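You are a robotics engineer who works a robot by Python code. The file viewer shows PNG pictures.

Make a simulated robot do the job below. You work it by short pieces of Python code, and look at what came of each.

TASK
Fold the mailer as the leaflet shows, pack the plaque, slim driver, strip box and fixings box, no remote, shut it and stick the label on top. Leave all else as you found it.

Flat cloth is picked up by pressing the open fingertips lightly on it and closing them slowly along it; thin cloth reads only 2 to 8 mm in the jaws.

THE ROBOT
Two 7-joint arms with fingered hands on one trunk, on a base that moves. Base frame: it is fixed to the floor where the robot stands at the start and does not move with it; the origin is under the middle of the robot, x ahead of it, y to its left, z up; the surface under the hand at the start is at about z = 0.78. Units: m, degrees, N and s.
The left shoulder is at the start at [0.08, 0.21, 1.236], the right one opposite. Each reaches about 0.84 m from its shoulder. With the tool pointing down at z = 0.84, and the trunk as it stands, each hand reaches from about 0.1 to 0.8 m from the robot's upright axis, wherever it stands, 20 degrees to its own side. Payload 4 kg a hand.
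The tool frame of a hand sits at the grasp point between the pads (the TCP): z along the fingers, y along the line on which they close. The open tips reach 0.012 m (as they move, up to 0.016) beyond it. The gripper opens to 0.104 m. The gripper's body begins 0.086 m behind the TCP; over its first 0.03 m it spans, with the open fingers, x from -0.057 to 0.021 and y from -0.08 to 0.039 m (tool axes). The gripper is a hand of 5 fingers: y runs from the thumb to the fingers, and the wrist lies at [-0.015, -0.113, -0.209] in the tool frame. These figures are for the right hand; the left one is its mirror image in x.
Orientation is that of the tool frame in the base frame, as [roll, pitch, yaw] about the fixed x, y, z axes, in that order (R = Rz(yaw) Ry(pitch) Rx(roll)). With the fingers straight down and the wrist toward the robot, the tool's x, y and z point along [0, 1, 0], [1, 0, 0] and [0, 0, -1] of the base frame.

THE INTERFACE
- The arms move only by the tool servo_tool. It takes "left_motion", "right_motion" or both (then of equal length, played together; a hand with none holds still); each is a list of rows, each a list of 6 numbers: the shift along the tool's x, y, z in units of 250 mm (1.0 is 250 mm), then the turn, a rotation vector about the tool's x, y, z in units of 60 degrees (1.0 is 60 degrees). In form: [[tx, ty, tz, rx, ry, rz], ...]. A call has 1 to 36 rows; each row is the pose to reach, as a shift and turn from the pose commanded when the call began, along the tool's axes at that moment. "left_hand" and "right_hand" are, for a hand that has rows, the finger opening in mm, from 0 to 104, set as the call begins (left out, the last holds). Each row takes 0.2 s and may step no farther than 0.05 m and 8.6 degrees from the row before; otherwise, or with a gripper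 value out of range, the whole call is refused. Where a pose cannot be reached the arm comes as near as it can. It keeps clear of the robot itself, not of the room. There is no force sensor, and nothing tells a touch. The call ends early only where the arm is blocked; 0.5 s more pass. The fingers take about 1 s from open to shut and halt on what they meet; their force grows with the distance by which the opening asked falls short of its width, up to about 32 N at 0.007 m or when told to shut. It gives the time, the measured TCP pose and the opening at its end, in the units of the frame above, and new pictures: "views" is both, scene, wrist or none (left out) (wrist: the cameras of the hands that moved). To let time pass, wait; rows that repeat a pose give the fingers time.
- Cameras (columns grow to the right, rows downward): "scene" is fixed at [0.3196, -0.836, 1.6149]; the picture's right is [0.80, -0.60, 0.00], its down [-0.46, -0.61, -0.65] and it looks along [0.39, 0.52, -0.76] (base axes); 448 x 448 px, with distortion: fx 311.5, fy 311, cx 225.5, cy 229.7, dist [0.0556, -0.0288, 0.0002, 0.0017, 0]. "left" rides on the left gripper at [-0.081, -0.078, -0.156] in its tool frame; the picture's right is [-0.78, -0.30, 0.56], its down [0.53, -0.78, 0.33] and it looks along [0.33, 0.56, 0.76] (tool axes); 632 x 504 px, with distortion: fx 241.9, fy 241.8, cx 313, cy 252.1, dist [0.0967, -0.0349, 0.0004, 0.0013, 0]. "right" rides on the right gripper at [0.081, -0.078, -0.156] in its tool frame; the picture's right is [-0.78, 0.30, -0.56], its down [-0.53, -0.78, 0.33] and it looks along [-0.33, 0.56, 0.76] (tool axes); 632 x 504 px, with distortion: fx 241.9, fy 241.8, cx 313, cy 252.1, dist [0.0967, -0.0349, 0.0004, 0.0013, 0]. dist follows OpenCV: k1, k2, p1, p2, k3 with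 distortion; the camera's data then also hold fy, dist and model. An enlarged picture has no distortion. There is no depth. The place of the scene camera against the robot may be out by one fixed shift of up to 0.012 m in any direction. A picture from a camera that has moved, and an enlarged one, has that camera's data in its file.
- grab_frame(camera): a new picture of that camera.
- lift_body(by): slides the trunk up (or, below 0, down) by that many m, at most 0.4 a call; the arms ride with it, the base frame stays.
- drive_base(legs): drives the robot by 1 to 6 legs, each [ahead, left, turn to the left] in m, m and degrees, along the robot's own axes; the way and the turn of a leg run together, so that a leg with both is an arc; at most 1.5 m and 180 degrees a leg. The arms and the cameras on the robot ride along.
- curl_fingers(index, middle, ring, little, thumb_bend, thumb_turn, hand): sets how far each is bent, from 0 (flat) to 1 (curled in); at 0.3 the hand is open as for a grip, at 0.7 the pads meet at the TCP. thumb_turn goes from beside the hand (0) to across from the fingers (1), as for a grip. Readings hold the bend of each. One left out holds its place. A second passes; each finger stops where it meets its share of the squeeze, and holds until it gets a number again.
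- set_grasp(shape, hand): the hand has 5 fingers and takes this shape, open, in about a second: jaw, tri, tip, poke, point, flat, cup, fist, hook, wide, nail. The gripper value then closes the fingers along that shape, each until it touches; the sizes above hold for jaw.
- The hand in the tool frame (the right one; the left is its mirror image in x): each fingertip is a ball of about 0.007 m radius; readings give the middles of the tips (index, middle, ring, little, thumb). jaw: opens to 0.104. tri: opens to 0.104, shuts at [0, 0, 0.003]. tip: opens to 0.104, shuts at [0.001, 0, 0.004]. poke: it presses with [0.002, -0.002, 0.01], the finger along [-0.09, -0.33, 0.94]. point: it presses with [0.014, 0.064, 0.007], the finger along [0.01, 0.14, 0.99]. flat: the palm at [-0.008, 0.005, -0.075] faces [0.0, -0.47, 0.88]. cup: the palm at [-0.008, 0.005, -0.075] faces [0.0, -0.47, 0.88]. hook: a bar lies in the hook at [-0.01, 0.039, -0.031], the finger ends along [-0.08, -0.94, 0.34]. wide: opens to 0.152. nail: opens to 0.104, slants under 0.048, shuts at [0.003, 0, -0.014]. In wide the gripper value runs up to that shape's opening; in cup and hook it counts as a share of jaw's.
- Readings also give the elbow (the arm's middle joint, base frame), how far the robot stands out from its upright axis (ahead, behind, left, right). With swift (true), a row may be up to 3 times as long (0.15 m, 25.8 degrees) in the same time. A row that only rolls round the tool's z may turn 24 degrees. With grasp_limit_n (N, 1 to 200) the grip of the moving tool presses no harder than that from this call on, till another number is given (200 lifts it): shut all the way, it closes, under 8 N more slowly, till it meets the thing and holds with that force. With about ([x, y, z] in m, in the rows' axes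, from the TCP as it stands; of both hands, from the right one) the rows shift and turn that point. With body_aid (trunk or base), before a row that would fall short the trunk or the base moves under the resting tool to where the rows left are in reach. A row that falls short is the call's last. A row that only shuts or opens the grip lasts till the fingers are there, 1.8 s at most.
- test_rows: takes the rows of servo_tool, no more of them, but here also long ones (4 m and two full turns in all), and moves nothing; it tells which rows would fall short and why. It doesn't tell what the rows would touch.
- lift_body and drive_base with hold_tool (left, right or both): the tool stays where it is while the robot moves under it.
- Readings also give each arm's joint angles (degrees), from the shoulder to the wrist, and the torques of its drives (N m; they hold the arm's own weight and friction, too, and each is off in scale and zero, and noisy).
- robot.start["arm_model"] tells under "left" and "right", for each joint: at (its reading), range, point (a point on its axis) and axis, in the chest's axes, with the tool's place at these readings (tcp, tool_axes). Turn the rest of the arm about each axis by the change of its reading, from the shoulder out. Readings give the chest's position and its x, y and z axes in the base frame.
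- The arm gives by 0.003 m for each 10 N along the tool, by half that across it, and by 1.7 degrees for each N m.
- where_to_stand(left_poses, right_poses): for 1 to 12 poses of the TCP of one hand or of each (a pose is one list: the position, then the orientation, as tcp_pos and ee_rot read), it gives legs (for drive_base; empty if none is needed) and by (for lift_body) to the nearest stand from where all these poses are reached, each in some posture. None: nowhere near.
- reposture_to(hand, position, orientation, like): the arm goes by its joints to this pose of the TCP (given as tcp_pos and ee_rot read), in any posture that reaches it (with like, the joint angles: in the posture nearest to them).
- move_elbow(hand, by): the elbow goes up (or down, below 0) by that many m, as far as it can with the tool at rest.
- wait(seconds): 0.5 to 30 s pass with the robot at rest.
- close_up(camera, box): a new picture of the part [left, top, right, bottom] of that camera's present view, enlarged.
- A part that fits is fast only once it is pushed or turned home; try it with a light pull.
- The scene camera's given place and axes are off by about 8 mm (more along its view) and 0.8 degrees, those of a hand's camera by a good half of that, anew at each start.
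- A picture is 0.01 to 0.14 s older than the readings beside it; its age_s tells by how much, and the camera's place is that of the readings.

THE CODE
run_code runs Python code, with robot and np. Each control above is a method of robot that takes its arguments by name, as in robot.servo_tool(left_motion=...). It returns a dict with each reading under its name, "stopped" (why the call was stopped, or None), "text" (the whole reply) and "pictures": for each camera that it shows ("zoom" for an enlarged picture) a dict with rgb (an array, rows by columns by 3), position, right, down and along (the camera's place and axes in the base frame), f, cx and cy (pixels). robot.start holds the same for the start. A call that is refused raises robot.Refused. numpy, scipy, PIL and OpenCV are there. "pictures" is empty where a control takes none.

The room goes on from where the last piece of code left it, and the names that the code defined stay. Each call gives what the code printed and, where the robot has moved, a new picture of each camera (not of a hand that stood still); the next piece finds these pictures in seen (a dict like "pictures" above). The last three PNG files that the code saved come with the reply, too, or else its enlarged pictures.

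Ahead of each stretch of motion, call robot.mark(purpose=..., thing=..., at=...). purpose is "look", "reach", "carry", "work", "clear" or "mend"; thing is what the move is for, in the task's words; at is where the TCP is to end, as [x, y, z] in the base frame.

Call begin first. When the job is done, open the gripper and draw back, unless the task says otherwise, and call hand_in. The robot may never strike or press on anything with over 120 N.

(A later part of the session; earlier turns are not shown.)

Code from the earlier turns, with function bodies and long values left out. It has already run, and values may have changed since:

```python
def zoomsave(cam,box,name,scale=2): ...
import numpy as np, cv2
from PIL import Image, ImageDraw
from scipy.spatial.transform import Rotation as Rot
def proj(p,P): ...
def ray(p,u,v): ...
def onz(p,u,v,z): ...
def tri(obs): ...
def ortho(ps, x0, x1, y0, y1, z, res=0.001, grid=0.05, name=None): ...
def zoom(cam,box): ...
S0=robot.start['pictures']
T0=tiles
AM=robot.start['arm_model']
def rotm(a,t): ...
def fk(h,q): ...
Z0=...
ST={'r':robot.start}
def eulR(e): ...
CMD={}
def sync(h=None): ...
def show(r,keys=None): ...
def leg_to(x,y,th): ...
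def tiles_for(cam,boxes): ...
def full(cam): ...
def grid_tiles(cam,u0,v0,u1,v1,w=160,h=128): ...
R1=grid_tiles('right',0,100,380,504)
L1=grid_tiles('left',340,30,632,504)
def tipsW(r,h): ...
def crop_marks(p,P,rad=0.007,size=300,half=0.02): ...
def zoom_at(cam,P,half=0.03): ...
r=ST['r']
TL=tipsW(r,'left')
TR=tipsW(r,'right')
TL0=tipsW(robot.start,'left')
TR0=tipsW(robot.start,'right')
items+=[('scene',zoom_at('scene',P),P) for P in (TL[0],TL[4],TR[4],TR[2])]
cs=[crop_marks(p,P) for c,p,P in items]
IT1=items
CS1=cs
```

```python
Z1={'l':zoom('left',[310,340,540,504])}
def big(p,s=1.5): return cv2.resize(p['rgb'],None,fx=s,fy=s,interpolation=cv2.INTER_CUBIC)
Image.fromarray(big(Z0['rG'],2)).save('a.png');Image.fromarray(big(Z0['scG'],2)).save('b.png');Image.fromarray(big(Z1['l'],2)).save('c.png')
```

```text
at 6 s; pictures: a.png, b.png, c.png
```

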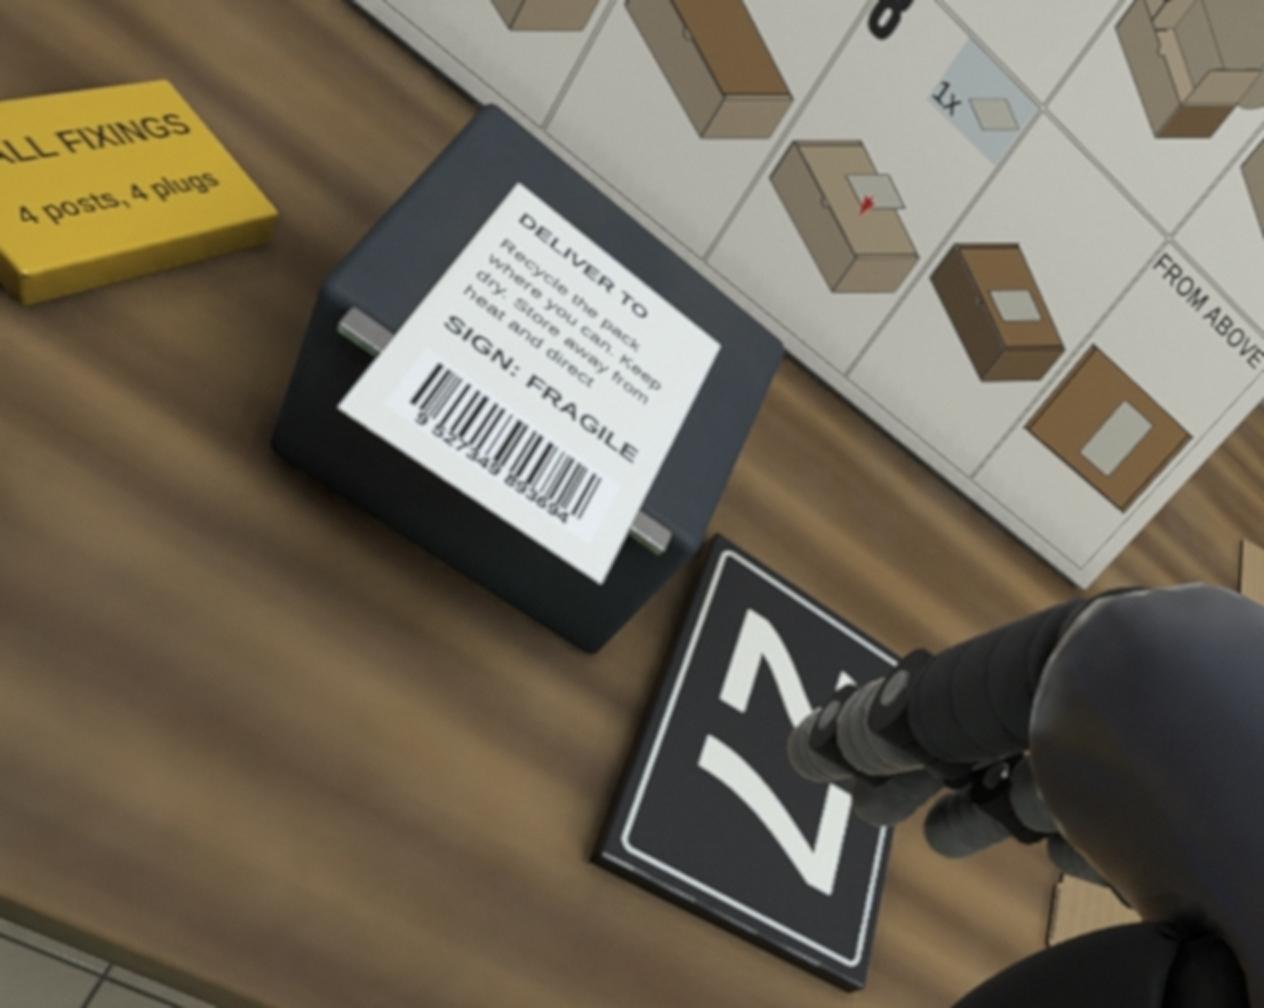

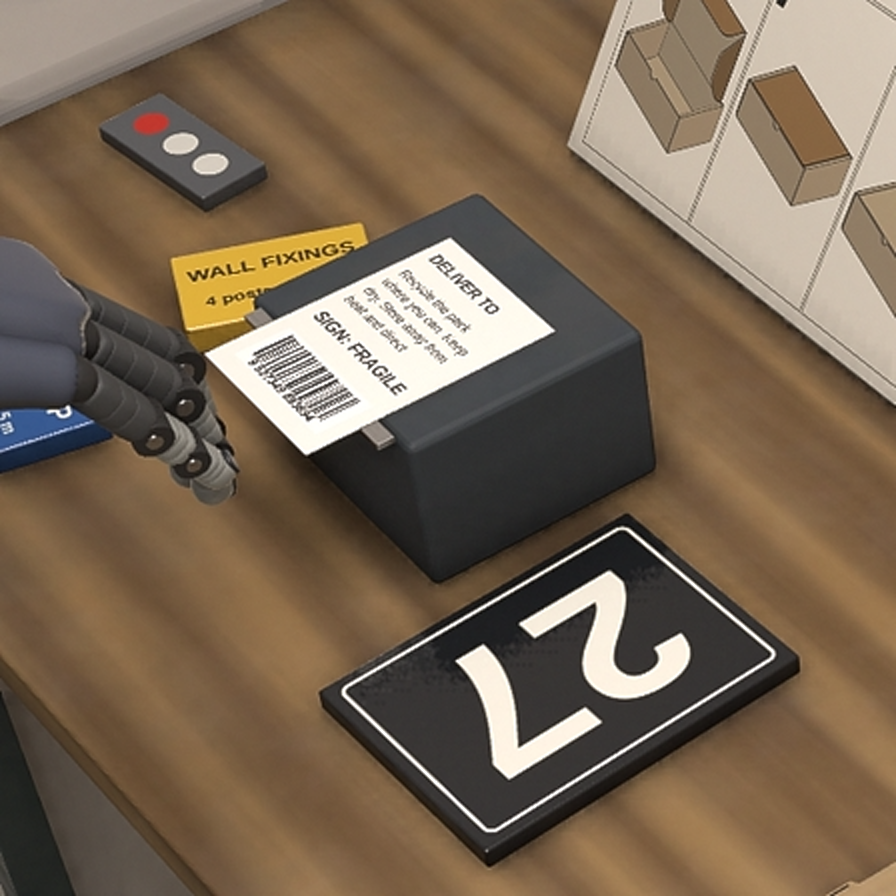

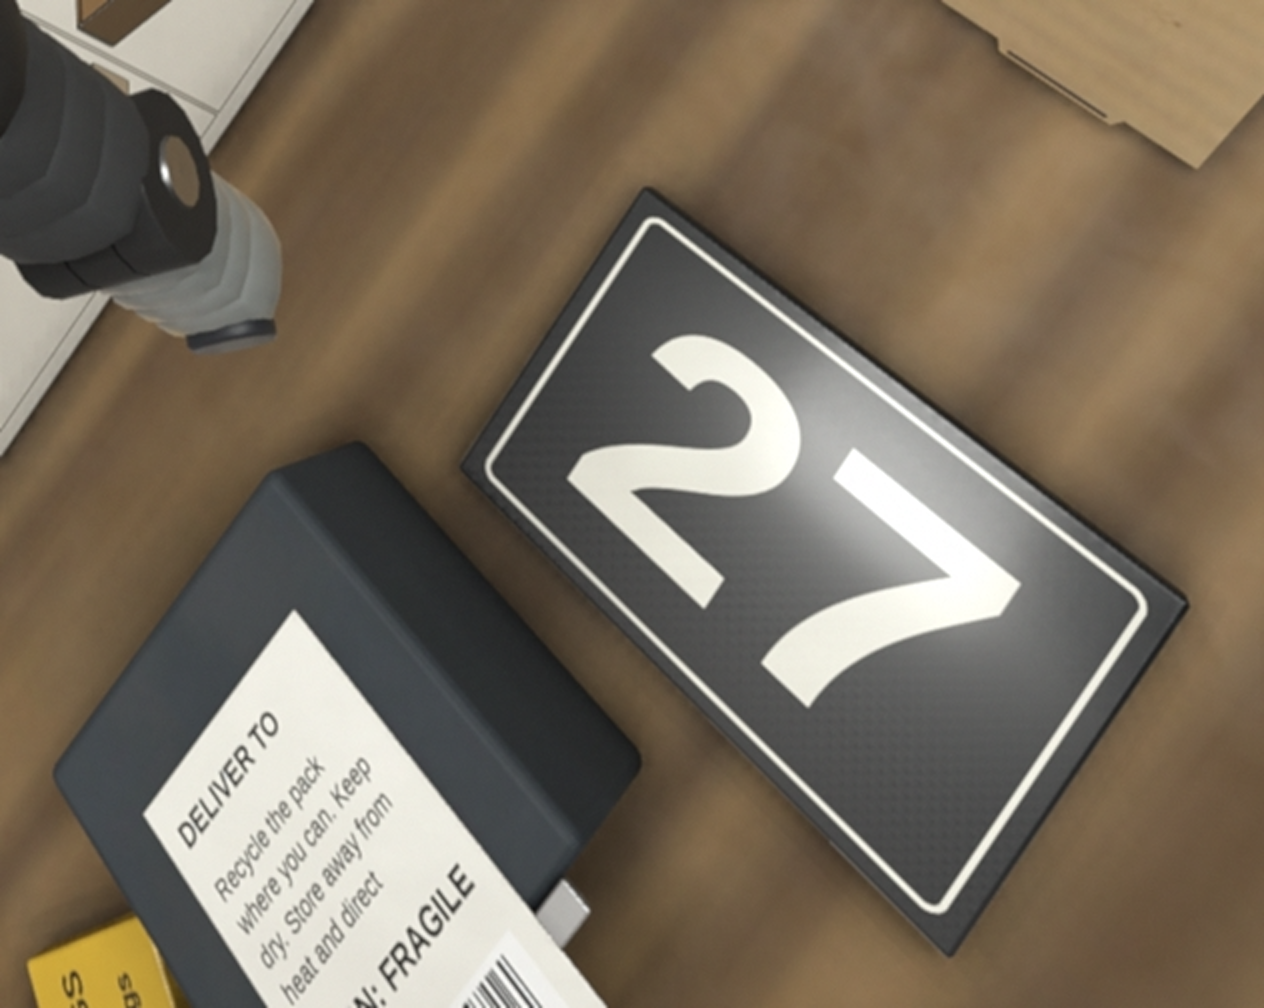

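```python
from scipy.optimize import least_squares
OBS=[]  # cam, view id, pos, Rcam, dir in cam, point id, sigma(rad)
def Rc(p):
    M=np.stack([p['right'],p['down'],p['along']],1); u,s,vt=np.linalg.svd(M); return u@vt
def add_dir(cam,vid,p,d,pid,sig): OBS.append((cam,vid,p['position'].copy(),Rc(p),Rc(p).T@d/np.linalg.norm(d),pid,sig))
def add_px(cam,vid,p,u,v,pid,sig=0.0012): add_dir(cam,vid,p,ray(p,u,v),pid,sig)
def add_or(cam,vid,p,y1,D,x1=1.2,res=0.0006,z=0.78):
    for k,(c,r_) in D.items(): add_dir(cam,vid,p,np.array([x1-r_*res,y1-c*res,z])-p['position'],'B_'+k,0.0012)
add_or('right','r1',R1[0],-0.2,dict(wLb=(266,282),wLf=(269,385),lidL=(399,218),lidR=(818,207),wRb=(955,262),wRf=(958,367),eBLa=(253,543),eBLb=(295,521),eBRa=(982,523),eBRb=(939,503),sBL=(405,728.5),sFL=(409,886),sBR=(840.5,716.5),sFR=(845.5,874.5),eFLa=(267,1081),eFLb=(310,1100),fL=(409,1107),fR=(858,1096),eFRa=(999,1062),eFRb=(956,1083),oBL=(240,661),oFL=(248,962),oBR=(1002,640)))
add_or('left','l1',L1[0],0.0,dict(wLb=(622,288),wLf=(624,389),lidL=(750,228),lidR=(1157,220),wRb=(1288,275),wRf=(1291,376),eBLa=(609,542),eBLb=(650,521),eBRa=(1314,528),eBRb=(1272,509),sBL=(755,723.5),sFL=(758.5,877),sBR=(1176.5,715),oBL=(595,657),oFL=(601,950),iBL=(442,672),iFL=(447,941)))
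add_or('scene','s',T0[0],-0.2,dict(wLb=(270,276),wLf=(273,377),lidL=(400,215),lidR=(810,203),wRb=(941,257),wRf=(944,359),eBLa=(258,532),eBLb=(299,511),eBRa=(968,511),eBRb=(926,492),sBL=(405,712.5),sFL=(409,865.5),sBR=(829.5,700.5),sFR=(833.5,853.5),eFLa=(271,1054),eFLb=(313,1073),fL=(409,1080),fR=(846,1068),eFRa=(982,1035),eFRb=(941,1056),oBL=(245,647),oFL=(252,940),oBR=(987,626),oFR=(996,919),iBL=(90,663),iFL=(97,932),iBR=(1142,633),iFR=(1149,903)))
def add_many(cam,vid,p,s,D):
    for k,(u,v) in D.items(): add_px(cam,vid,p,(u+.5)/s-.5,(v+.5)/s-.5,k)
add_many('right','r0',Z0['rG'],2,dict(labBL=(519,182),labBR=(721,346),labFL=(337,407),labFR=(602,585),p2a=(751,608),p2b=(719,697),p7a=(709,734),p7b=(698,764),p7c=(831,895),yB=(277,213),yA=(166,80)))
add_many('scene','s',Z0['scG'],2,dict(labBL=(450,238),labBR=(555,330),labFL=(205,351),labFR=(308,456),p2a=(610,570),p2b=(520,620),p7a=(484,644),p7b=(455,660),p7c=(508,780),p7d=(601,722),red=(151,124),w1=(180,144),w2=(211,164),yA=(363,223),yD=(171,258)))
add_many('left','l1',Z1['l'],2,dict(labBL=(143,815),labBR=(294,610),p2a=(566,479),p2b=(705,610),p7a=(761,663),p7b=(808,708),p7c=(1021,584),p7d=(853,448),yB=(136,916),yA=(27,961)))
add_many('left','l0',Z0['lG'],1,dict(labBL=(39,240),labBR=(144,149),labFL=(146,315),labFR=(279,210),p2a=(279,175),p2b=(341,194),p7a=(360,201),p7b=(383,208),p7c=(533,123),p7d=(430,96)))
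add_many('right','r0',Z0['rG2'],1,dict(red=(122,47),w1=(180,82),w2=(234,116),yD=(280,229),yC=(356,314),sA=(175,274),sB=(341,416),sC=(232,475),sD=(26,321)))
add_many('left','l0',Z0['lG2'],1,dict(red=(189,349),w1=(214,326),w2=(239,301),yA=(325,186),yB=(403,149),yC=(427,254),yD=(339,290),sA=(372,358),sB=(521,283),sC=(565,361),sD=(402,437)))
FIX={}
cen=[(183,113),(184,122),(188,112),(190,121),(156,157),(143,222),(155,158),(162,158),(143,140),(138,148),(152,128),(140,122),(163,136),(161,139),(162,120),(149,111)]
for i,((c,p,P),(im,M),xy) in enumerate(zip(IT1,CS1,cen)):
    uv=np.linalg.solve(M[:,:2],np.array(xy)-M[:,2]); FIX['T%d'%i]=P
    add_px(c,{'left':'l1','right':'r1','scene':'s'}[c],p,uv[0],uv[1],'T%d'%i,0.001/np.linalg.norm(P-p['position']))
CAL={c:np.zeros(6) for c in ['scene','left','right']}
def solveBA(verbose=True):
    global PTS,ZB
    pids=sorted({o[5] for o in OBS if o[5] not in FIX}); vids=sorted({o[1] for o in OBS if o[0]!='scene'})
    X0=[]
    for k in pids:
        os_=[o for o in OBS if o[5]==k]
        if len(os_)==1 or k.startswith('B'):
            o=os_[0];d=o[3]@o[4];X0.append(o[2]+d*(0.78-o[2][2])/d[2])
        else:
            A=np.zeros((3,3));b=np.zeros(3)
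            for o in os_:
                d=o[3]@o[4];M=np.eye(3)-np.outer(d,d);A+=M;b+=M@o[2]
            X0.append(np.linalg.solve(A,b))
    cams=['scene','left','right']
    x0=np.concatenate([np.zeros(18+6*len(vids)),[0.78],np.ravel(X0)])
    o0=18+6*len(vids)
    ci=np.array([cams.index(o[0]) for o in OBS]);vi=np.array([vids.index(o[1]) if o[0]!='scene' else len(vids) for o in OBS])
    POS=np.array([o[2] for o in OBS]);RC=np.array([o[3] for o in OBS]);D=np.array([o[4] for o in OBS]);SG=np.array([o[6] for o in OBS])
    fk_=list(FIX);allp=pids+fk_;pi=np.array([allp.index(o[5]) for o in OBS]);FX=np.array([FIX[k] for k in fk_])
    isB=np.array([k.startswith('B') for k in pids])
    def f(x):
        c=x[:18].reshape(3,6);v=np.vstack([x[18:o0].reshape(-1,6),np.zeros(6)]);X=np.vstack([x[o0+1:].reshape(-1,3),FX])
        e=c[ci]+v[vi]
        q=np.einsum('nji,nj->ni',RC,X[pi]-POS)-e[:,:3]
        q=Rot.from_rotvec(-e[:,3:]).apply(q);q/=np.linalg.norm(q,axis=1)[:,None]
        res=((q-D)/SG[:,None]).ravel()
        pr=(c/np.array([[.012,.012,.015,.014,.014,.014],[.005,.005,.01,.008,.008,.008],[.005,.005,.01,.008,.008,.008]])).ravel()
        pv=(v[:-1]/np.array([.0006]*3+[.0015]*3)).ravel()
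        return np.concatenate([res,pr,pv,(X[:len(pids)][isB,2]-x[o0])/0.0004])
    s=least_squares(f,x0,loss='soft_l1',f_scale=2)
    for i,c in enumerate(cams): CAL[c]=s.x[6*i:6*i+6]
    ZB=s.x[o0];PTS=dict(zip(pids,s.x[o0+1:].reshape(-1,3)))
    rr=np.linalg.norm(s.fun[:3*len(OBS)].reshape(-1,3),axis=1)
    cov=np.linalg.inv(s.jac.T@s.jac)
    if verbose:
        for c in cams: print(c,(CAL[c][:3]*1000).round(1),np.degrees(CAL[c][3:]).round(2))
        print('blank top z',ZB,'+-',np.sqrt(cov[o0,o0]),'rms',np.sqrt((rr**2).mean()),[(OBS[i][1],OBS[i][5],rr[i].round(1)) for i in np.argsort(-rr)[:6]])
solveBA()
np.set_printoptions(precision=4,suppress=True,linewidth=150)
for k,v in PTS.items(): print(k,v)
def cal(p,cam):
    q=dict(p);R=Rc(p);e=CAL[cam];q['position']=p['position']+R@e[:3];R2=R@Rot.from_rotvec(e[3:]).as_matrix()
    q['right'],q['down'],q['along']=R2.T;return q
```

```text
scene [-7.7  7.  -3.6] [0.22 0.46 0.12]
left [-4.3  5.5 -0.9] [ 0.39 -0.12 -0.2 ]
right [-0.1 -0.5 12.5] [ 0.03 -0.    0.43]
blank top z 0.7837178286845439 +- 0.0013053450529354812 rms 1.5472936625083964 [('l0', 'p7d', np.float64(16.1)), ('s', 'p7d', np.float64(4.3)), ('l0', 'p2b', np.float64(3.6)), ('l1', 'p7d', np.float64(3.0)), ('l1', 'yB', np.float64(3.0)), ('l0', 'p7b', np.float64(2.0))]
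B_eBLa [ 0.8772 -0.3608  0.7837]
B_eBLb [ 0.8899 -0.3854  0.7837]
B_eBRa [ 0.8865 -0.786   0.7837]
B_eBRb [ 0.8982 -0.7609  0.7837]
B_eFLa [ 0.5634 -0.3674  0.7837]
B_eFLb [ 0.5522 -0.3924  0.7837]
B_eFRa [ 0.5724 -0.7927  0.7837]
B_eFRb [ 0.5602 -0.7679  0.7837]
B_fL [ 0.5478 -0.45    0.7837]
B_fR [ 0.553  -0.711   0.7837]
B_iBL [ 0.7989 -0.2608  0.7837]
B_iBR [ 0.8127 -0.8897  0.7837]
B_iFL [ 0.6379 -0.2639  0.7837]
B_iFR [ 0.6507 -0.8927  0.7837]
B_lidL [ 1.0672 -0.4466  0.7837]
B_lidR [ 1.0725 -0.6921  0.7837]
B_oBL [ 0.8082 -0.3526  0.7837]
B_oBR [ 0.8179 -0.7969  0.7837]
B_oFL [ 0.6325 -0.3563  0.7836]
B_oFR [ 0.6418 -0.8013  0.7837]
B_sBL [ 0.7683 -0.4487  0.7837]
B_sBR [ 0.7738 -0.7025  0.7837]
B_sFL [ 0.6763 -0.4506  0.7837]
B_sFR [ 0.6817 -0.7046  0.7837]
B_wLb [ 1.0303 -0.3689  0.7837]
B_wLf [ 0.9697 -0.3703  0.7837]
B_wRb [ 1.0394 -0.7713  0.7837]
B_wRf [ 0.978  -0.7726  0.7837]
labBL [0.7224 0.0663 0.8572]
labBR [ 0.7255 -0.0096  0.8569]
labFL [0.6085 0.062  0.8565]
labFR [ 0.6128 -0.0148  0.8552]
p2a [ 0.7012 -0.0762  0.7918]
p2b [ 0.6563 -0.0797  0.7913]
p7a [ 0.6401 -0.0813  0.7915]
p7b [ 0.6265 -0.0824  0.7913]
p7c [ 0.6114 -0.1478  0.7919]
p7d [ 0.6563 -0.1436  0.7981]
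red [0.6913 0.3033 0.79  ]
sA [0.5975 0.2084 0.7912]
sB [0.5829 0.1258 0.7887]
sC [0.5293 0.1346 0.7906]
sD [0.5427 0.2176 0.7917]
w1 [0.6949 0.281  0.7901]
w2 [0.6985 0.2585 0.7905]
yA [0.7309 0.1744 0.7934]
yB [0.7138 0.1267 0.7936]
yC [0.6333 0.153  0.795 ]
yD [0.6515 0.2026 0.7937]
at 6 s; pictures: none, as the robot has not moved
```

```python
OBS[:]=[o for o in OBS if not(o[5]=='p7d' and o[1]=='l0')]
solveBA()
cen=np.mean([PTS['B_'+k] for k in ['sBL','sBR','sFL','sFR']],0)
dv=sum(PTS['B_'+a]-PTS['B_'+b] for a,b in [('iBL','iBR'),('iFL','iFR'),('oBL','oBR'),('oFL','oFR'),('wLb','wRb'),('eBLa','eBRa'),('eFLa','eFRa')])
yaw=np.degrees(np.arctan2(-dv[0],dv[1]));print(cen,yaw)
def Rz(a): return Rot.from_euler('z',a,degrees=True).as_matrix()
def Ry(a): return Rot.from_euler('y',a,degrees=True).as_matrix()
def Rx(a): return Rot.from_euler('x',a,degrees=True).as_matrix()
BOX={'c':cen.copy(),'yaw':yaw}
def b2w(P): return BOX['c']+np.asarray(P,float)@Rz(BOX['yaw']).T
def w2b(P): return (np.asarray(P,float)-BOX['c'])@Rz(BOX['yaw'])
for k,v in PTS.items():
    if k.startswith('B'): print(k,(w2b(v)*1000).round(1))
def plane_view(ps,O,A,Bv,a0,a1,b0,b1,res=0.0003,grid=0.01,name=None):
    # picture: right=A, up=Bv
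    if isinstance(ps,dict): ps=[ps]
    aa=np.arange(a0,a1,res);bb=np.arange(b1,b0,-res)
    Bm,Am=np.meshgrid(bb,aa,indexing='ij');P=O+Am[...,None]*A+Bm[...,None]*Bv
    out=np.zeros(Am.shape+(3,),np.uint8)
    for p in ps:
        uv,zz=proj(p,P);h,w=p['rgb'].shape[:2]
        d=P-p['position']; r=np.hypot(d@p['right'],d@p['down'])/np.maximum(zz,1e-6)
        m=(zz>0)&(uv[...,0]>=1)&(uv[...,0]<w-2)&(uv[...,1]>=1)&(uv[...,1]<h-2)&(r<1.7)
        o=cv2.remap(p['rgb'],uv[...,0].astype(np.float32),uv[...,1].astype(np.float32),cv2.INTER_CUBIC);out[m]=o[m]
    im=Image.fromarray(out);dr=ImageDraw.Draw(im,'RGBA')
    if grid:
        for a in np.arange(np.ceil(a0/grid)*grid,a1,grid):
            c=(a-a0)/res;dr.line([(c,0),(c,im.height)],fill=(0,255,255,45));dr.text((c+2,2),'%d'%round(a*1000),fill=(255,255,0,255))
        for b in np.arange(np.ceil(b0/grid)*grid,b1,grid):
            r=(b1-b)/res;dr.line([(0,r),(im.width,r)],fill=(0,255,255,45));dr.text((2,r-11),'%d'%round(b*1000),fill=(255,255,0,255))
    if name: im.save(name)
    return im
Rb=Rz(yaw)
plane_view([cal(p,'scene') for p in T0],cen,-Rb[:,1],Rb[:,0],0.0,0.33,-0.19,0.19,res=0.0003,grid=0.02,name='a.png')
plane_view([cal(p,'scene') for p in T0],cen,-Rb[:,1],Rb[:,0],-0.02,0.24,0.15,0.44,res=0.0003,grid=0.02,name='b.png')
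```

```text
scene [-7.5  7.  -3.6] [0.22 0.44 0.13]
left [-4.2  5.3 -0.9] [ 0.35 -0.13 -0.23]
right [-0.1 -0.7 12.5] [ 0.02 -0.01  0.41]
blank top z 0.7836189240117288 +- 0.0013064656498125086 rms 0.6788339548145971 [('l0', 'p2b', np.float64(3.0)), ('l1', 'yB', np.float64(2.9)), ('s', 'T11', np.float64(1.9)), ('s', 'T12', np.float64(1.7)), ('l0', 'p7b', np.float64(1.5)), ('l0', 'p7c', np.float64(1.5))]
[ 0.725  -0.5766  0.7836] 1.2340571490894128
B_eBLa [156.8 212.5   0. ]
B_eBLb [168.9 187.7   0. ]
B_eBRa [ 157.  -212.8   -0. ]
B_eBRb [ 169.2 -188.    -0. ]
B_eFLa [-157.2  212.6    0. ]
B_eFLb [-168.9  187.9    0. ]
B_eFRa [-157.3 -212.8    0. ]
B_eFRb [-168.9 -187.7   -0. ]
B_fL [-174.5  130.4    0. ]
B_fR [-174.8 -130.7    0. ]
B_iBL [ 80.6 314.2   0. ]
B_iBR [  80.9 -314.9    0. ]
B_iFL [-80.4 314.5  -0. ]
B_iFR [ -81.1 -314.5    0. ]
B_lidL [344.9 122.6  -0. ]
B_lidR [ 344.9 -122.9   -0. ]
B_oBL [ 87.9 222.1  -0. ]
B_oBR [  88.1 -222.3   -0. ]
B_oFL [-87.8 222.2  -0.1]
B_oFR [ -88.1 -222.8    0. ]
B_sBL [ 46. 127.  -0.]
B_sBR [  46.  -126.9   -0. ]
B_sFL [-46. 127.  -0.]
B_sFR [ -46.  -127.1    0. ]
B_wLb [309.7 201.1   0. ]
B_wLf [249.  201.1   0. ]
B_wRb [ 310.1 -201.4    0. ]
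B_wRf [ 248.7 -201.4    0. ]
at 6 s; pictures: a.png, b.png
```

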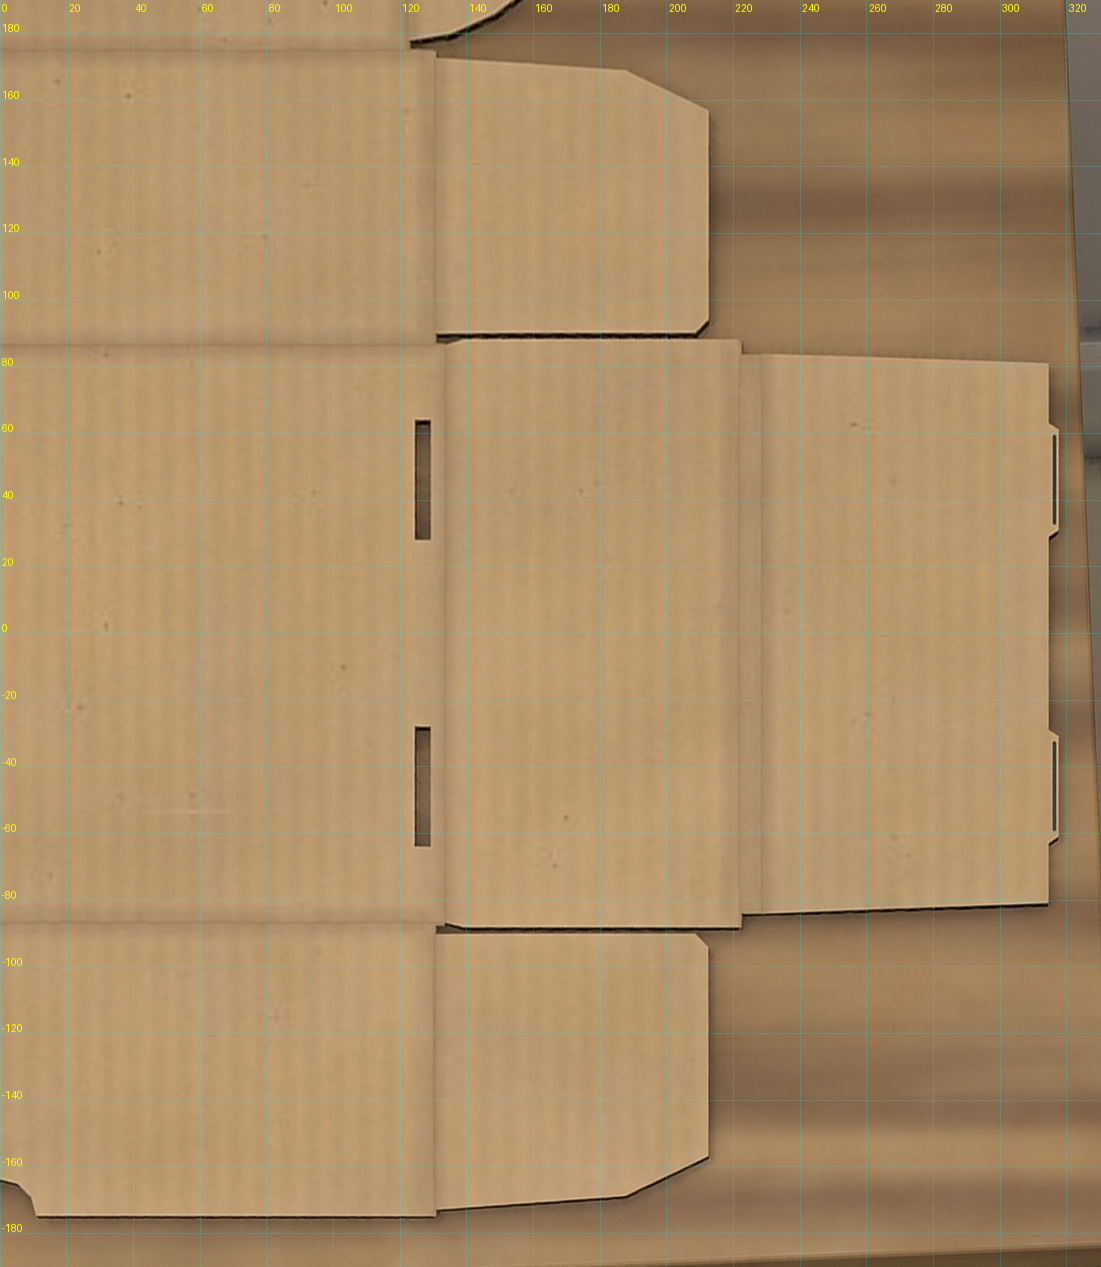

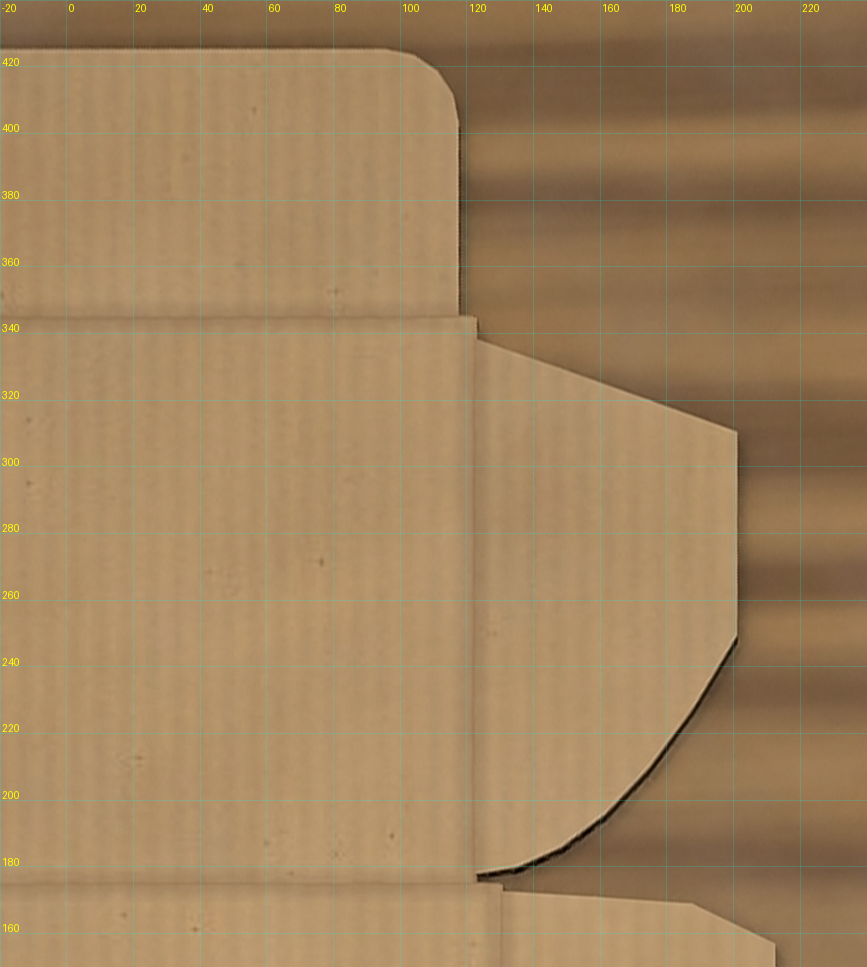

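```python
p=cal(Z0['scL'],'scene');r0=robot.start;RL=eulR(r0['left_ee_rot']);PL=np.array(r0['left_tcp_pos'])
def on_tool_x(p,u,v,x,R,P):
    d=R.T@ray(p,u/2,v/2);o=R.T@(p['position']-P);return o+d*(x-o[0])/d[0]
for n,(u,v,x) in dict(iMCP=(525,412,-.014),iPIP=(633,538,-.018),iDIP=(692,597,-.015),itip=(724,624,-.006),mPIP=(675,474,0.0),mDIP=(713,557,.003),tbase=(290,420,-.008),tMCP=(295,570,-.004),tIP=(312,692,-.01),ttip=(315,745,0),ring_top=(165,215,.015),ring_bot=(75,385,.015),back=(440,298,0.01),knuck=(505,342,0.005),palm=(450,460,-.01),heel=(160,422,0.0),tb_rear=(232,430,-.008),tb_front=(356,490,-.008),nailtip=(293,768,0),nailroot=(284,737,0),inail=(749,627,-.006),inailr=(733,598,-.006)).items():
    print(n,(on_tool_x(p,u,v,x,RL,PL)*1000).round(1))
# panels: name -> (parent, hinge point, axis, polygon in flat coords mm)
def mir(poly): return [(u,-v) for u,v in poly]
ear=[(90,130.5),(90,209),(94,212.6),(157,212.6),(169,188),(172.5,130.5)]
earF=[(-u,v) for u,v in ear]
outer=[(-86.5,133.5),(-88,138),(-88,222.3),(88,222.3),(88,138),(86.5,133.5)]
spine=[(-84,222.3),(-84,228.5),(84,228.5),(84,222.3)]
inner=[(-84,228.5),(-81,314.5),(-63,314.5),(-61,317.5),(-31,317.5),(-29,314.5),(29,314.5),(31,317.5),(61,317.5),(63,314.5),(81,314.5),(84,228.5)]
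wing=[(177.5,122.7),(180,136),(186,149),(195.5,162),(209,175),(227,188),(249,201.3),(310,201.3),(338,122.7)]
PAN={'base':(None,None,None,[(-86.5,-133.5),(-86.5,133.5),(86.5,133.5),(86.5,-133.5)]),
'F':('base',(-86.5,0),(0,1,0),[(-86.5,-130.5),(-174.8,-130.5),(-174.8,-11),(-165,-4),(-165,4),(-174.8,11),(-174.8,130.5),(-86.5,130.5)]),
'B':('base',(86.5,0),(0,-1,0),[(86.5,-130.5),(174.8,-130.5),(174.8,130.5),(86.5,130.5)]),
'eFL':('F',(0,130.5),(1,0,0),earF),'eFR':('F',(0,-130.5),(-1,0,0),mir(earF)),
'eBL':('B',(0,130.5),(1,0,0),ear),'eBR':('B',(0,-130.5),(-1,0,0),mir(ear)),
'oL':('base',(0,133.5),(1,0,0),outer),'sL':('oL',(0,222.3),(1,0,0),spine),'iL':('sL',(0,228.5),(1,0,0),inner),
'oR':('base',(0,-133.5),(-1,0,0),mir(outer)),'sR':('oR',(0,-222.3),(-1,0,0),mir(spine)),'iR':('sR',(0,-228.5),(-1,0,0),mir(inner)),
'lid':('B',(174.8,0),(0,-1,0),[(174.8,-122.7),(345,-122.7),(345,122.7),(174.8,122.7)]),
'wL':('lid',(0,122.7),(1,0,0),wing),'wR':('lid',(0,-122.7),(-1,0,0),mir(wing)),
'tuck':('lid',(345,0),(0,-1,0),[(345,-117.5),(403,-117.5),(419,-111),(425,-96),(425,96),(419,111),(403,117.5),(345,117.5)])}
ANG={k:0. for k in PAN}
def panel_T(ang):
    T={'base':(np.eye(3),np.zeros(3))}
    for k,(par,hp,ax,poly) in PAN.items():
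        if par is None: continue
        Rp,tp=T[par];h=np.array([hp[0]/1e3,hp[1]/1e3,-0.0007]);Ri=rotm(ax,np.radians(ang.get(k,0)))
        T[k]=(Rp@Ri,Rp@(h-Ri@h)+tp)
    return T
def ppt(k,u,v,n=0,ang=None):
    R,t=panel_T(ANG if ang is None else {**ANG,**ang})[k];return R@np.array([u,v,n])/1e3+t
def polys(ang=None):
    T=panel_T(ANG if ang is None else {**ANG,**ang})
    return {k:b2w(np.c_[np.array(PAN[k][3])/1e3,np.zeros(len(PAN[k][3]))]@T[k][0].T+T[k][1]) for k in PAN}
def overlay(p,cam,ang=None,s=2,name=None,extra=None):
    q=cal(p,cam);im=cv2.resize(p['rgb'],None,fx=s,fy=s,interpolation=cv2.INTER_CUBIC)
    for k,P in polys(ang).items():
        pts=np.vstack([np.linspace(a,b,8) for a,b in zip(P,np.roll(P,-1,0))]);uv,z=proj(q,pts)
        d=pts-q['position'];ok=(z>0.02)&(np.hypot(d@q['right'],d@q['down'])<1.75*z)
        uv=(uv+.5)*s-.5
        for i in range(len(uv)-1):
            if ok[i] and ok[i+1]: cv2.line(im,tuple((uv[i]*8).astype(int).tolist()),tuple((uv[i+1]*8).astype(int).tolist()),(0,255,255),1,cv2.LINE_AA,3)
    if name: Image.fromarray(im).save(name)
    return im
overlay(R1[0],'right',name='a.png')
print(tri([(cal(S0['scene'],'scene'),161,357),(cal(R1[0],'right'),266,459)]))
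Image.fromarray(big(zoom('right',[150,400,380,504]))).save('b.png')
```

```text
iMCP [-14.   30.2 -79.6]
iPIP [-18.   42.7 -37.1]
iDIP [-15.   51.8 -12.7]
itip [-6.  58.4  3.6]
mPIP [  0.   63.3 -42.4]
mDIP [  3.   64.4 -12.8]
tbase [ -8.  -26.3 -93.3]
tMCP [ -4.  -43.  -51.1]
tIP [-10.  -54.6 -18.7]
ttip [  0.  -60.4   2.2]
ring_top [  15.   -29.7 -143.6]
ring_bot [  15.   -69.8 -107.8]
back [  10.    24.7 -105.4]
knuck [  5.   35.2 -91. ]
palm [-10.    6.7 -70.9]
heel [  0.  -55.8 -99. ]
tb_rear [ -8.  -40.8 -95.2]
tb_front [ -8.  -19.2 -69.6]
nailtip [  0.  -68.7   6.8]
nailroot [  0.  -66.7  -3.1]
inail [-6.  64.9  7. ]
inailr [-6.  63.9 -3.4]
(array([ 0.4425, -0.5853,  0.8249]), [0.10889959773996452, 0.10889959773996447])
at 6 s; pictures: a.png, b.png
```

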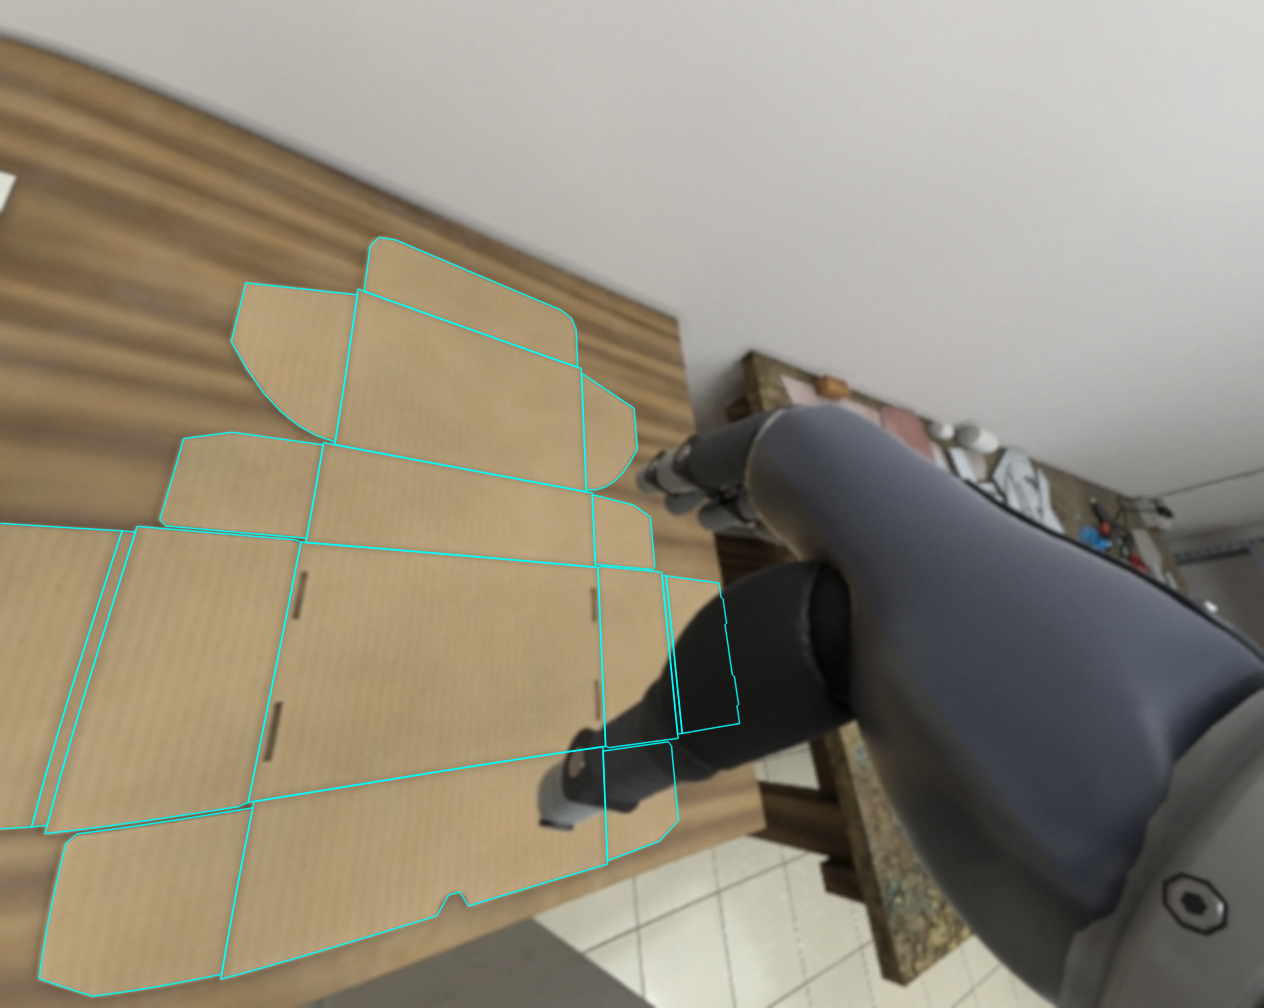

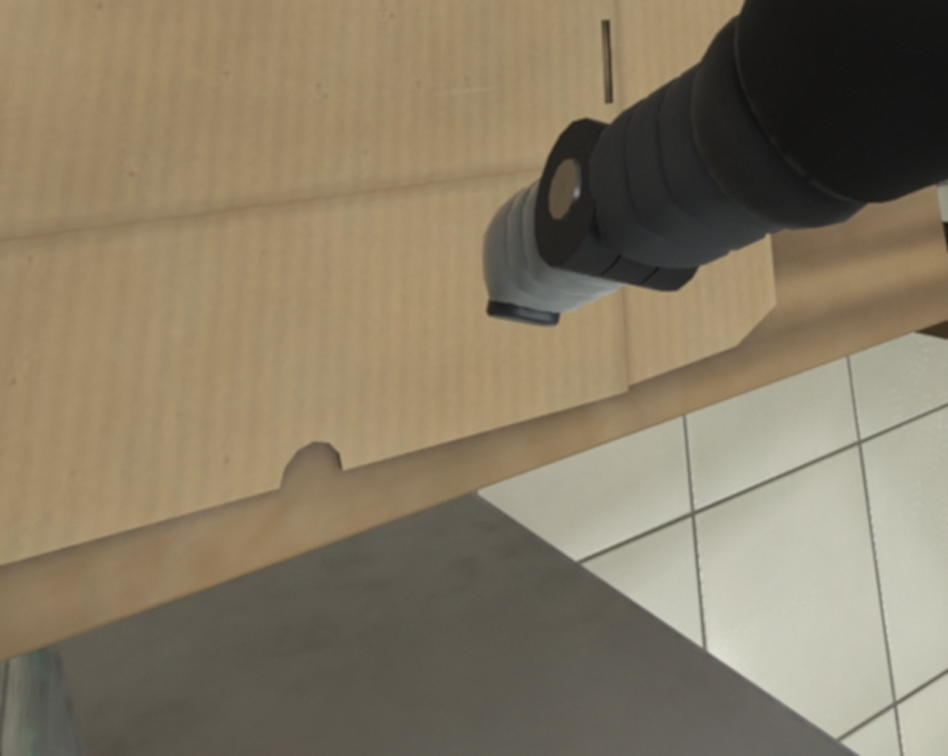

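```python
from scipy.spatial.transform import Slerp
from scipy.interpolate import PchipInterpolator
RD=np.array([[0,1,0],[1,0,0],[0,0,-1.]])
def ori(yaw=0,tilt=0,roll=0):
    # yaw: heading of tool y in base; tilt>0: fingers lean toward heading; roll>0: fingers lean to the left of heading
    return Rz(yaw)@Rx(roll)@Ry(-tilt)@RD
def bori(yaw=0,tilt=0,roll=0): return ori(yaw+BOX['yaw'],tilt,roll)
def at(Pw,R,pt): return (np.asarray(Pw,float)-R@np.asarray(pt,float),R)
def angd(A,B): return np.degrees(Rot.from_matrix(A.T@B).magnitude())
def dense(start,way,v=0.04,w=8.0,smooth=0):
    # way: list of (pos,R) or (pos,R,v); returns poses per row, even pace along the polyline
    P=[start[0]];Rs=[start[1]];T=[0.]
    for a in way:
        vv=a[2] if len(a)>2 else v
        dt=max(np.linalg.norm(a[0]-P[-1])/vv,angd(Rs[-1],a[1])/w,1e-4)
        P.append(np.asarray(a[0],float));Rs.append(a[1]);T.append(T[-1]+dt)
    return np.array(T),np.array(P),Rot.from_matrix(Rs)
def sample(tr,n,smooth=False):
    T,P,Rs=tr;t=np.linspace(0,T[-1],n+1)[1:]
    pp=PchipInterpolator(T,P)(t) if smooth and len(T)>2 else np.stack([np.interp(t,T,P[:,i]) for i in range(3)],1)
    return list(zip(pp,Slerp(T,Rs)(np.clip(t,0,T[-1])).as_matrix()))
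def rows_of(c,ps):
    return [list(map(float,np.r_[c[1].T@(p-c[0])/0.25,np.degrees(Rot.from_matrix(c[1].T@R).as_rotvec())/60])) for p,R in ps]
def plan(left=None,right=None,v=0.04,w=8.0,smooth=False,start=None,nmin=1):
    st=start or CMD
    tr={h:dense(st[h],wy,v,w) for h,wy in (('left',left),('right',right)) if wy is not None}
    n=max(nmin,max(int(np.ceil(t[0][-1]-1e-6)) for t in tr.values()))
    while True:
        pl={h:sample(t,n,smooth) for h,t in tr.items()}
        ok=all(np.linalg.norm(b[0]-a[0])<0.0495 and angd(a[1],b[1])<8.5 for h in pl for a,b in zip([st[h]]+pl[h],pl[h]))
        if ok: return pl
        n+=1
def test(pl):
    n=len(next(iter(pl.values())));idx=np.unique(np.linspace(0,n-1,min(n,36)).round().astype(int))
    r=robot.test_rows(**{h+'_motion':rows_of(CMD[h],[pl[h][i] for i in idx]) for h in pl});print(r['text']);return r
def run(pl,lh=None,rh=None,views='none',**kw):
    n=len(next(iter(pl.values())));i=0
    while i<n:
        m=n-i if n-i<=36 else int(np.ceil((n-i)/np.ceil((n-i)/36)))
        a={h+'_motion':rows_of(CMD[h],pl[h][i:i+m]) for h in pl}
        if i==0:
            if lh is not None: a['left_hand']=lh
            if rh is not None: a['right_hand']=rh
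        r=robot.servo_tool(**a,**kw);ST['r']=r
        for h in pl: CMD[h]=pl[h][i+m-1]
        i+=m
        if r['stopped']: 
            print('STOPPED',r['text']);sync();return r
    show(r)
    for h in pl: print(' err',h,((np.array(r[h+'_tcp_pos'])-CMD[h][0])*1000).round(1),round(angd(CMD[h][1],eulR(r[h+'_ee_rot'])),2),'tau',r[h+'_joint torques'])
    ex=[l for l in r['text'].split('\n') if l.split(':')[0] not in robot.start]
    if ex: print(ex)
    return r
# ---- arm ik
def chest(r=None):
    r=r or ST['r'];return np.array(r['chest position']),np.array(r['chest axes']).T
def ik(h,pose,q0,ch=None,wq=0.0):
    cp,cR=ch or chest();p=cR.T@(pose[0]-cp);R=cR.T@pose[1];lim=np.array(AM[h]['range']);q=np.array(q0,float)
    for it in range(60):
        P,Rq,pts=fk(h,q);e=np.r_[p-P,0.3*Rot.from_matrix(R@Rq.T).as_rotvec()]
        if np.linalg.norm(e)<2e-4: break
        ax=fk_axes(h,q);J=np.array([np.r_[np.cross(a,P-pt),0.3*a] for a,pt in zip(ax,pts)]).T
        mid=lim.mean(1);half=(lim[:,1]-lim[:,0])/2;W=np.clip(1-np.abs((q-mid)/half)**6,0.02,1)
        Jw=J*W;dq=W*(J.T@np.linalg.solve(Jw@J.T+1e-4*np.eye(6),e));dq*=min(1,0.3/np.abs(dq).max())
        q=np.clip(q+np.degrees(dq),lim[:,0],lim[:,1])
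    return q,np.linalg.norm(e),pts@cR.T+cp
def fk_axes(h,q):
    m=AM[h];R=np.eye(3);o=[]
    for a,q0,qi in zip(m['axis'],m['at'],q):
        o.append(R@np.array(a));R=R@rotm(a,np.radians(qi-q0))
    return o
# ---- hand model (right-hand coordinates, mm)
MCP=np.array([[12,28,-80],[-8,31,-78],[-28,28,-78],[-46,22,-82.]]);LEN=np.array([[44,26,17.5],[48,29.5,18],[45,27,17.5],[35,21,16.]])
def finger(b,t,L):
    d=t-b;D=np.linalg.norm(d);ex=np.array([1.,0,0]);e1=d/D;e2=np.cross(e1,ex);e2/=np.linalg.norm(e2)  # e2 dorsal
    for a in np.radians(np.arange(0,115,2)):
        th=np.array([0,-a,-1.7*a]);q=np.cumsum(np.c_[L*np.cos(th),L*np.sin(th)],0)
        if np.linalg.norm(q[-1])<=D: break
    ph=-np.arctan2(q[-1,1],q[-1,0]);q=q@np.array([[np.cos(ph),np.sin(ph)],[-np.sin(ph),np.cos(ph)]])*D/np.linalg.norm(q[-1])
    return [b]+[b+x*e1+y*e2 for x,y in q]
def hand_spheres(h,tips=None):
    s=np.array([-1 if h=='left' else 1,1,1]);t=np.array(ST['r'][h+'_fingertips'] if tips is None else tips)*1000*s;S=[];N=[]
    def cap(a,b,r0,r1,n):
        k=max(2,int(np.linalg.norm(np.array(b)-a)/6)+1)
        for f in np.linspace(0,1,k): S.append(np.r_[np.array(a)*(1-f)+np.array(b)*f,r0*(1-f)+r1*f]);N.append(n)
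    for i,n in enumerate(['idx','mid','ring','lit']):
        j=finger(MCP[i],t[i],LEN[i]);cap(j[0],j[1],9.5,9,n+'0');cap(j[1],j[2],9,8,n+'1');cap(j[2],j[3],7.5,7,n+'2')
        cap([-15+(MCP[i][0]+17)*0.5,-40,-118],MCP[i]+[0,-8,-6],22,14,'palm')
    tb=np.array([8,-26,-93.]);d=t[4]-tb;bow=np.sqrt(max(0,102**2-d@d))*0.4;o=np.cross([1,0,0],d);o/=np.linalg.norm(o)
    m=tb+d*0.5+o*bow;cap(tb,m,14,11,'th0');cap(m,t[4],10,7.3,'th1')
    cap([-15,-50,-126],[-15,-95,-185],30,34,'wrist');cap([-15,-113,-209],[-15,-113,-210],56,56,'wristj');cap([88,-86,-170],[20,-85,-168],24,18,'cam')
    S=np.array(S)/1000;S[:,:3]*=s;return S,np.array(N)
def pdist(P,poly):
    n=np.cross(poly[1]-poly[0],poly[2]-poly[0]);n/=np.linalg.norm(n);e1=(poly[1]-poly[0])/np.linalg.norm(poly[1]-poly[0]);e2=np.cross(n,e1)
    q=np.c_[(poly-poly[0])@e1,(poly-poly[0])@e2];X=np.c_[(P-poly[0])@e1,(P-poly[0])@e2];z=(P-poly[0])@n
    a=q[None];b=np.roll(q,-1,0)[None];x=X[:,None];t=np.clip(((x-a)*(b-a)).sum(-1)/((b-a)**2).sum(-1),0,1)
    d=np.linalg.norm(x-a-t[...,None]*(b-a),axis=-1).min(1)
    cr=((a[...,1]>x[...,1])!=(b[...,1]>x[...,1]))&(x[...,0]<(b[...,0]-a[...,0])*(x[...,1]-a[...,1])/(b[...,1]-a[...,1]+1e-12)+a[...,0])
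    d[cr.sum(1)%2==1]=0;return np.hypot(d,z)
def boxdist(P,c,yaw,half):
    q=np.abs((P-np.array(c))@Rz(yaw))-np.array(half);return np.linalg.norm(np.maximum(q,0),axis=1)+np.minimum(q.max(1),0)
lf=cal(L1[0],'left')
print('table edge',b2w([-0.183,-0.33,0]),b2w([-0.19,-0.19,0]))
print('leaflet top R',tri([(cal(S0['scene'],'scene'),284,129.5),(cal(S0['right'],'right'),517.5,63)]),'bot R',tri([(cal(S0['scene'],'scene'),248.5,208),(cal(S0['right'],'right'),387,202)]),'bot L',tri([(cal(S0['left'],'left'),345,127),(cal(S0['right'],'right'),207,53)]))
print('cab',onz(cal(S0['right'],'right'),275.3,444.5,0),[onz(cal(S0['scene'],'scene'),161,357,z) for z in (0.9,0.95,1.0,1.05)])
```

```text
table edge [ 0.5491 -0.9105  0.7836] [ 0.5391 -0.7706  0.7836]
leaflet top R (array([ 1.0135, -0.2304,  1.0479]), [0.0005697439418313323, 0.0005697439418311654]) bot R (array([ 0.8722, -0.2453,  0.7847]), [0.0006467119048247184, 0.0006467119048245872]) bot L (array([0.831 , 0.1741, 0.7914]), [0.0012138371843319017, 0.0012138371843317091])
cab [ 0.3426 -0.597   0.    ] [array([ 0.3409, -0.565 ,  0.9   ]), array([ 0.3387, -0.5841,  0.95  ]), array([ 0.3365, -0.6032,  1.    ]), array([ 0.3342, -0.6223,  1.05  ])]
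at 6 s; pictures: none, as the robot has not moved
```

```python
robot.mark(purpose='reach',thing='mailer front wall',at=[0.45,-0.40,0.82])
r=robot.set_grasp(shape='flat',hand='left');ST['r']=r
print(r['left_fingertips'],r['left_bend'],r['left_grip_width'])
FLAT=np.array(r['left_fingertips'])
ZT=0.782
def env_d(P):
    D={}
    D['table']=boxdist(P,np.array([0.5491,-0.9105,0])+Rz(4.1)@np.array([0.34,0.635,ZT-0.01]),4.1,[0.34,0.635,0.01])
    D['cab']=boxdist(P,np.array([0.345,-0.595,0])+Rz(4.1)@np.array([-0.25,-0.15,0.495]),4.1,[0.25,0.15,0.495])
    D['leaf']=pdist(P,np.array([[0.872,-0.245,0.782],[0.835,0.18,0.782],[0.977,0.195,1.048],[1.0135,-0.23,1.048]]))-0.003
    D['disp']=boxdist(P,[0.692,0.027,0.82],3,[0.085,0.062,0.038])
    D['wallL']=(np.array([0.465,0.36,0])-P)@(Rz(4.1)[:,1]);D['wallB']=(np.array([1.16,0.3,0])-P)@(Rz(4.1)[:,0])
    return D
def arm_spheres(pts):
    S=[np.r_[pts[1]*(1-f)+pts[3]*f,0.055] for f in np.linspace(0.2,1,6)]+[np.r_[pts[3],0.068]]+[np.r_[pts[5]*(1-f)+pts[3]*f,0.05] for f in np.linspace(0,1,8)]
    return np.array(S)
def world_spheres(h,pose,tips=None,q=None):
    S,N=hand_spheres(h,tips);S=S.copy();S[:,:3]=S[:,:3]@pose[1].T+pose[0]
    if q is not None:
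        cp,cR=chest();A=arm_spheres(fk(h,q)[2]@cR.T+cp);S=np.vstack([S,A]);N=np.r_[N,['arm']*len(A)]
    return S,N
def check(poses,ang=None,tips={},thr=0.012,q0=None,label='',doik=True):
    out=[];W={};Q={}
    for h,pose in poses.items():
        q=None
        if doik:
            q,e,pts=ik(h,pose,(q0 or {}).get(h,ST['r'][h+'_joint angles']));Q[h]=q
            out.append('%s q%s el%s%s'%(h[0],q.round().astype(int).tolist(),pts[3].round(2).tolist(),' FAIL %.3f'%e if e>2e-3 else ''))
        S,N=W[h]=world_spheres(h,pose,tips.get(h),q)
        D=env_d(S[:,:3]);D.update({k:pdist(S[:,:3],P) for k,P in polys(ang).items()})
        for k,d in D.items():
            d=d-S[:,3];i=d.argmin()
            if d[i]<(0.03 if N[i]=='arm' else thr): out.append('%s.%s-%s %.0f'%(h[0],N[i],k,d[i]*1000))
    if len(W)==2:
        (A,NA),(B,NB)=W['left'],W['right'];d=np.linalg.norm(A[:,None,:3]-B[None,:,:3],axis=2)-A[:,None,3]-B[None,:,3];i,j=np.unravel_index(d.argmin(),d.shape)
        out.append('LR %s-%s %.0f'%(NA[i],NB[j],d[i,j]*1000))
    print(label,'; '.join(out));return Q
def draw(poses,ang=None,tips={},Q={},name='a.png',scale=900):
    c=b2w([0,0,0.1]);Rb=Rz(BOX['yaw']);ims=[]
    for A,Bv in ((-Rb[:,1],Rb[:,0]),(-Rb[:,1],Rb[:,2]),(Rb[:,0],Rb[:,2])):
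        im=np.full((640,640,3),255,np.uint8);f=lambda P:np.stack([320+(P-c)@A*scale,340-(P-c)@Bv*scale],-1)
        for h,pose in poses.items():
            S,N=world_spheres(h,pose,tips.get(h),Q.get(h))
            for s_ in S: cv2.circle(im,tuple(f(s_[:3]).astype(int).tolist()),int(s_[3]*scale),(220,120,120) if h=='left' else (120,120,220),1,cv2.LINE_AA)
        for k,P in polys(ang).items(): cv2.polylines(im,[f(P).astype(np.int32)],True,(120,70,0),2,cv2.LINE_AA)
        cv2.polylines(im,[f(np.array([[0.549,-0.91,ZT],[0.458,0.356,ZT],[1.136,0.405,ZT],[1.227,-0.862,ZT]])).astype(np.int32)],True,(0,150,0),1)
        ims.append(im)
    Image.fromarray(np.hstack(ims)).save(name)
p=zoom('scene',[165,55,270,160]);S,N=world_spheres('left',CMD['left']);q=cal(p,'scene');im=big(p,2).copy();uv,z=proj(q,S[:,:3])
for a,zz,s_ in zip(uv,z,S): cv2.circle(im,tuple((a*2).astype(int).tolist()),int(2*q['f']*s_[3]/zz),(0,255,0),1)
Image.fromarray(im).save('a.png');Image.fromarray(big(p,2)).save('b.png')
```

```text
[[-0.0107, 0.0928, -0.02], [0.0108, 0.1041, -0.0174], [0.0322, 0.0938, -0.0203], [0.0525, 0.0714, -0.0309], [-0.0485, 0.0508, -0.0439]] [0.02, 0.01, 0.03, 0.06, 0.34, 0.19] 0.0
at 6 s; pictures: scene, left, a.png, b.png
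```

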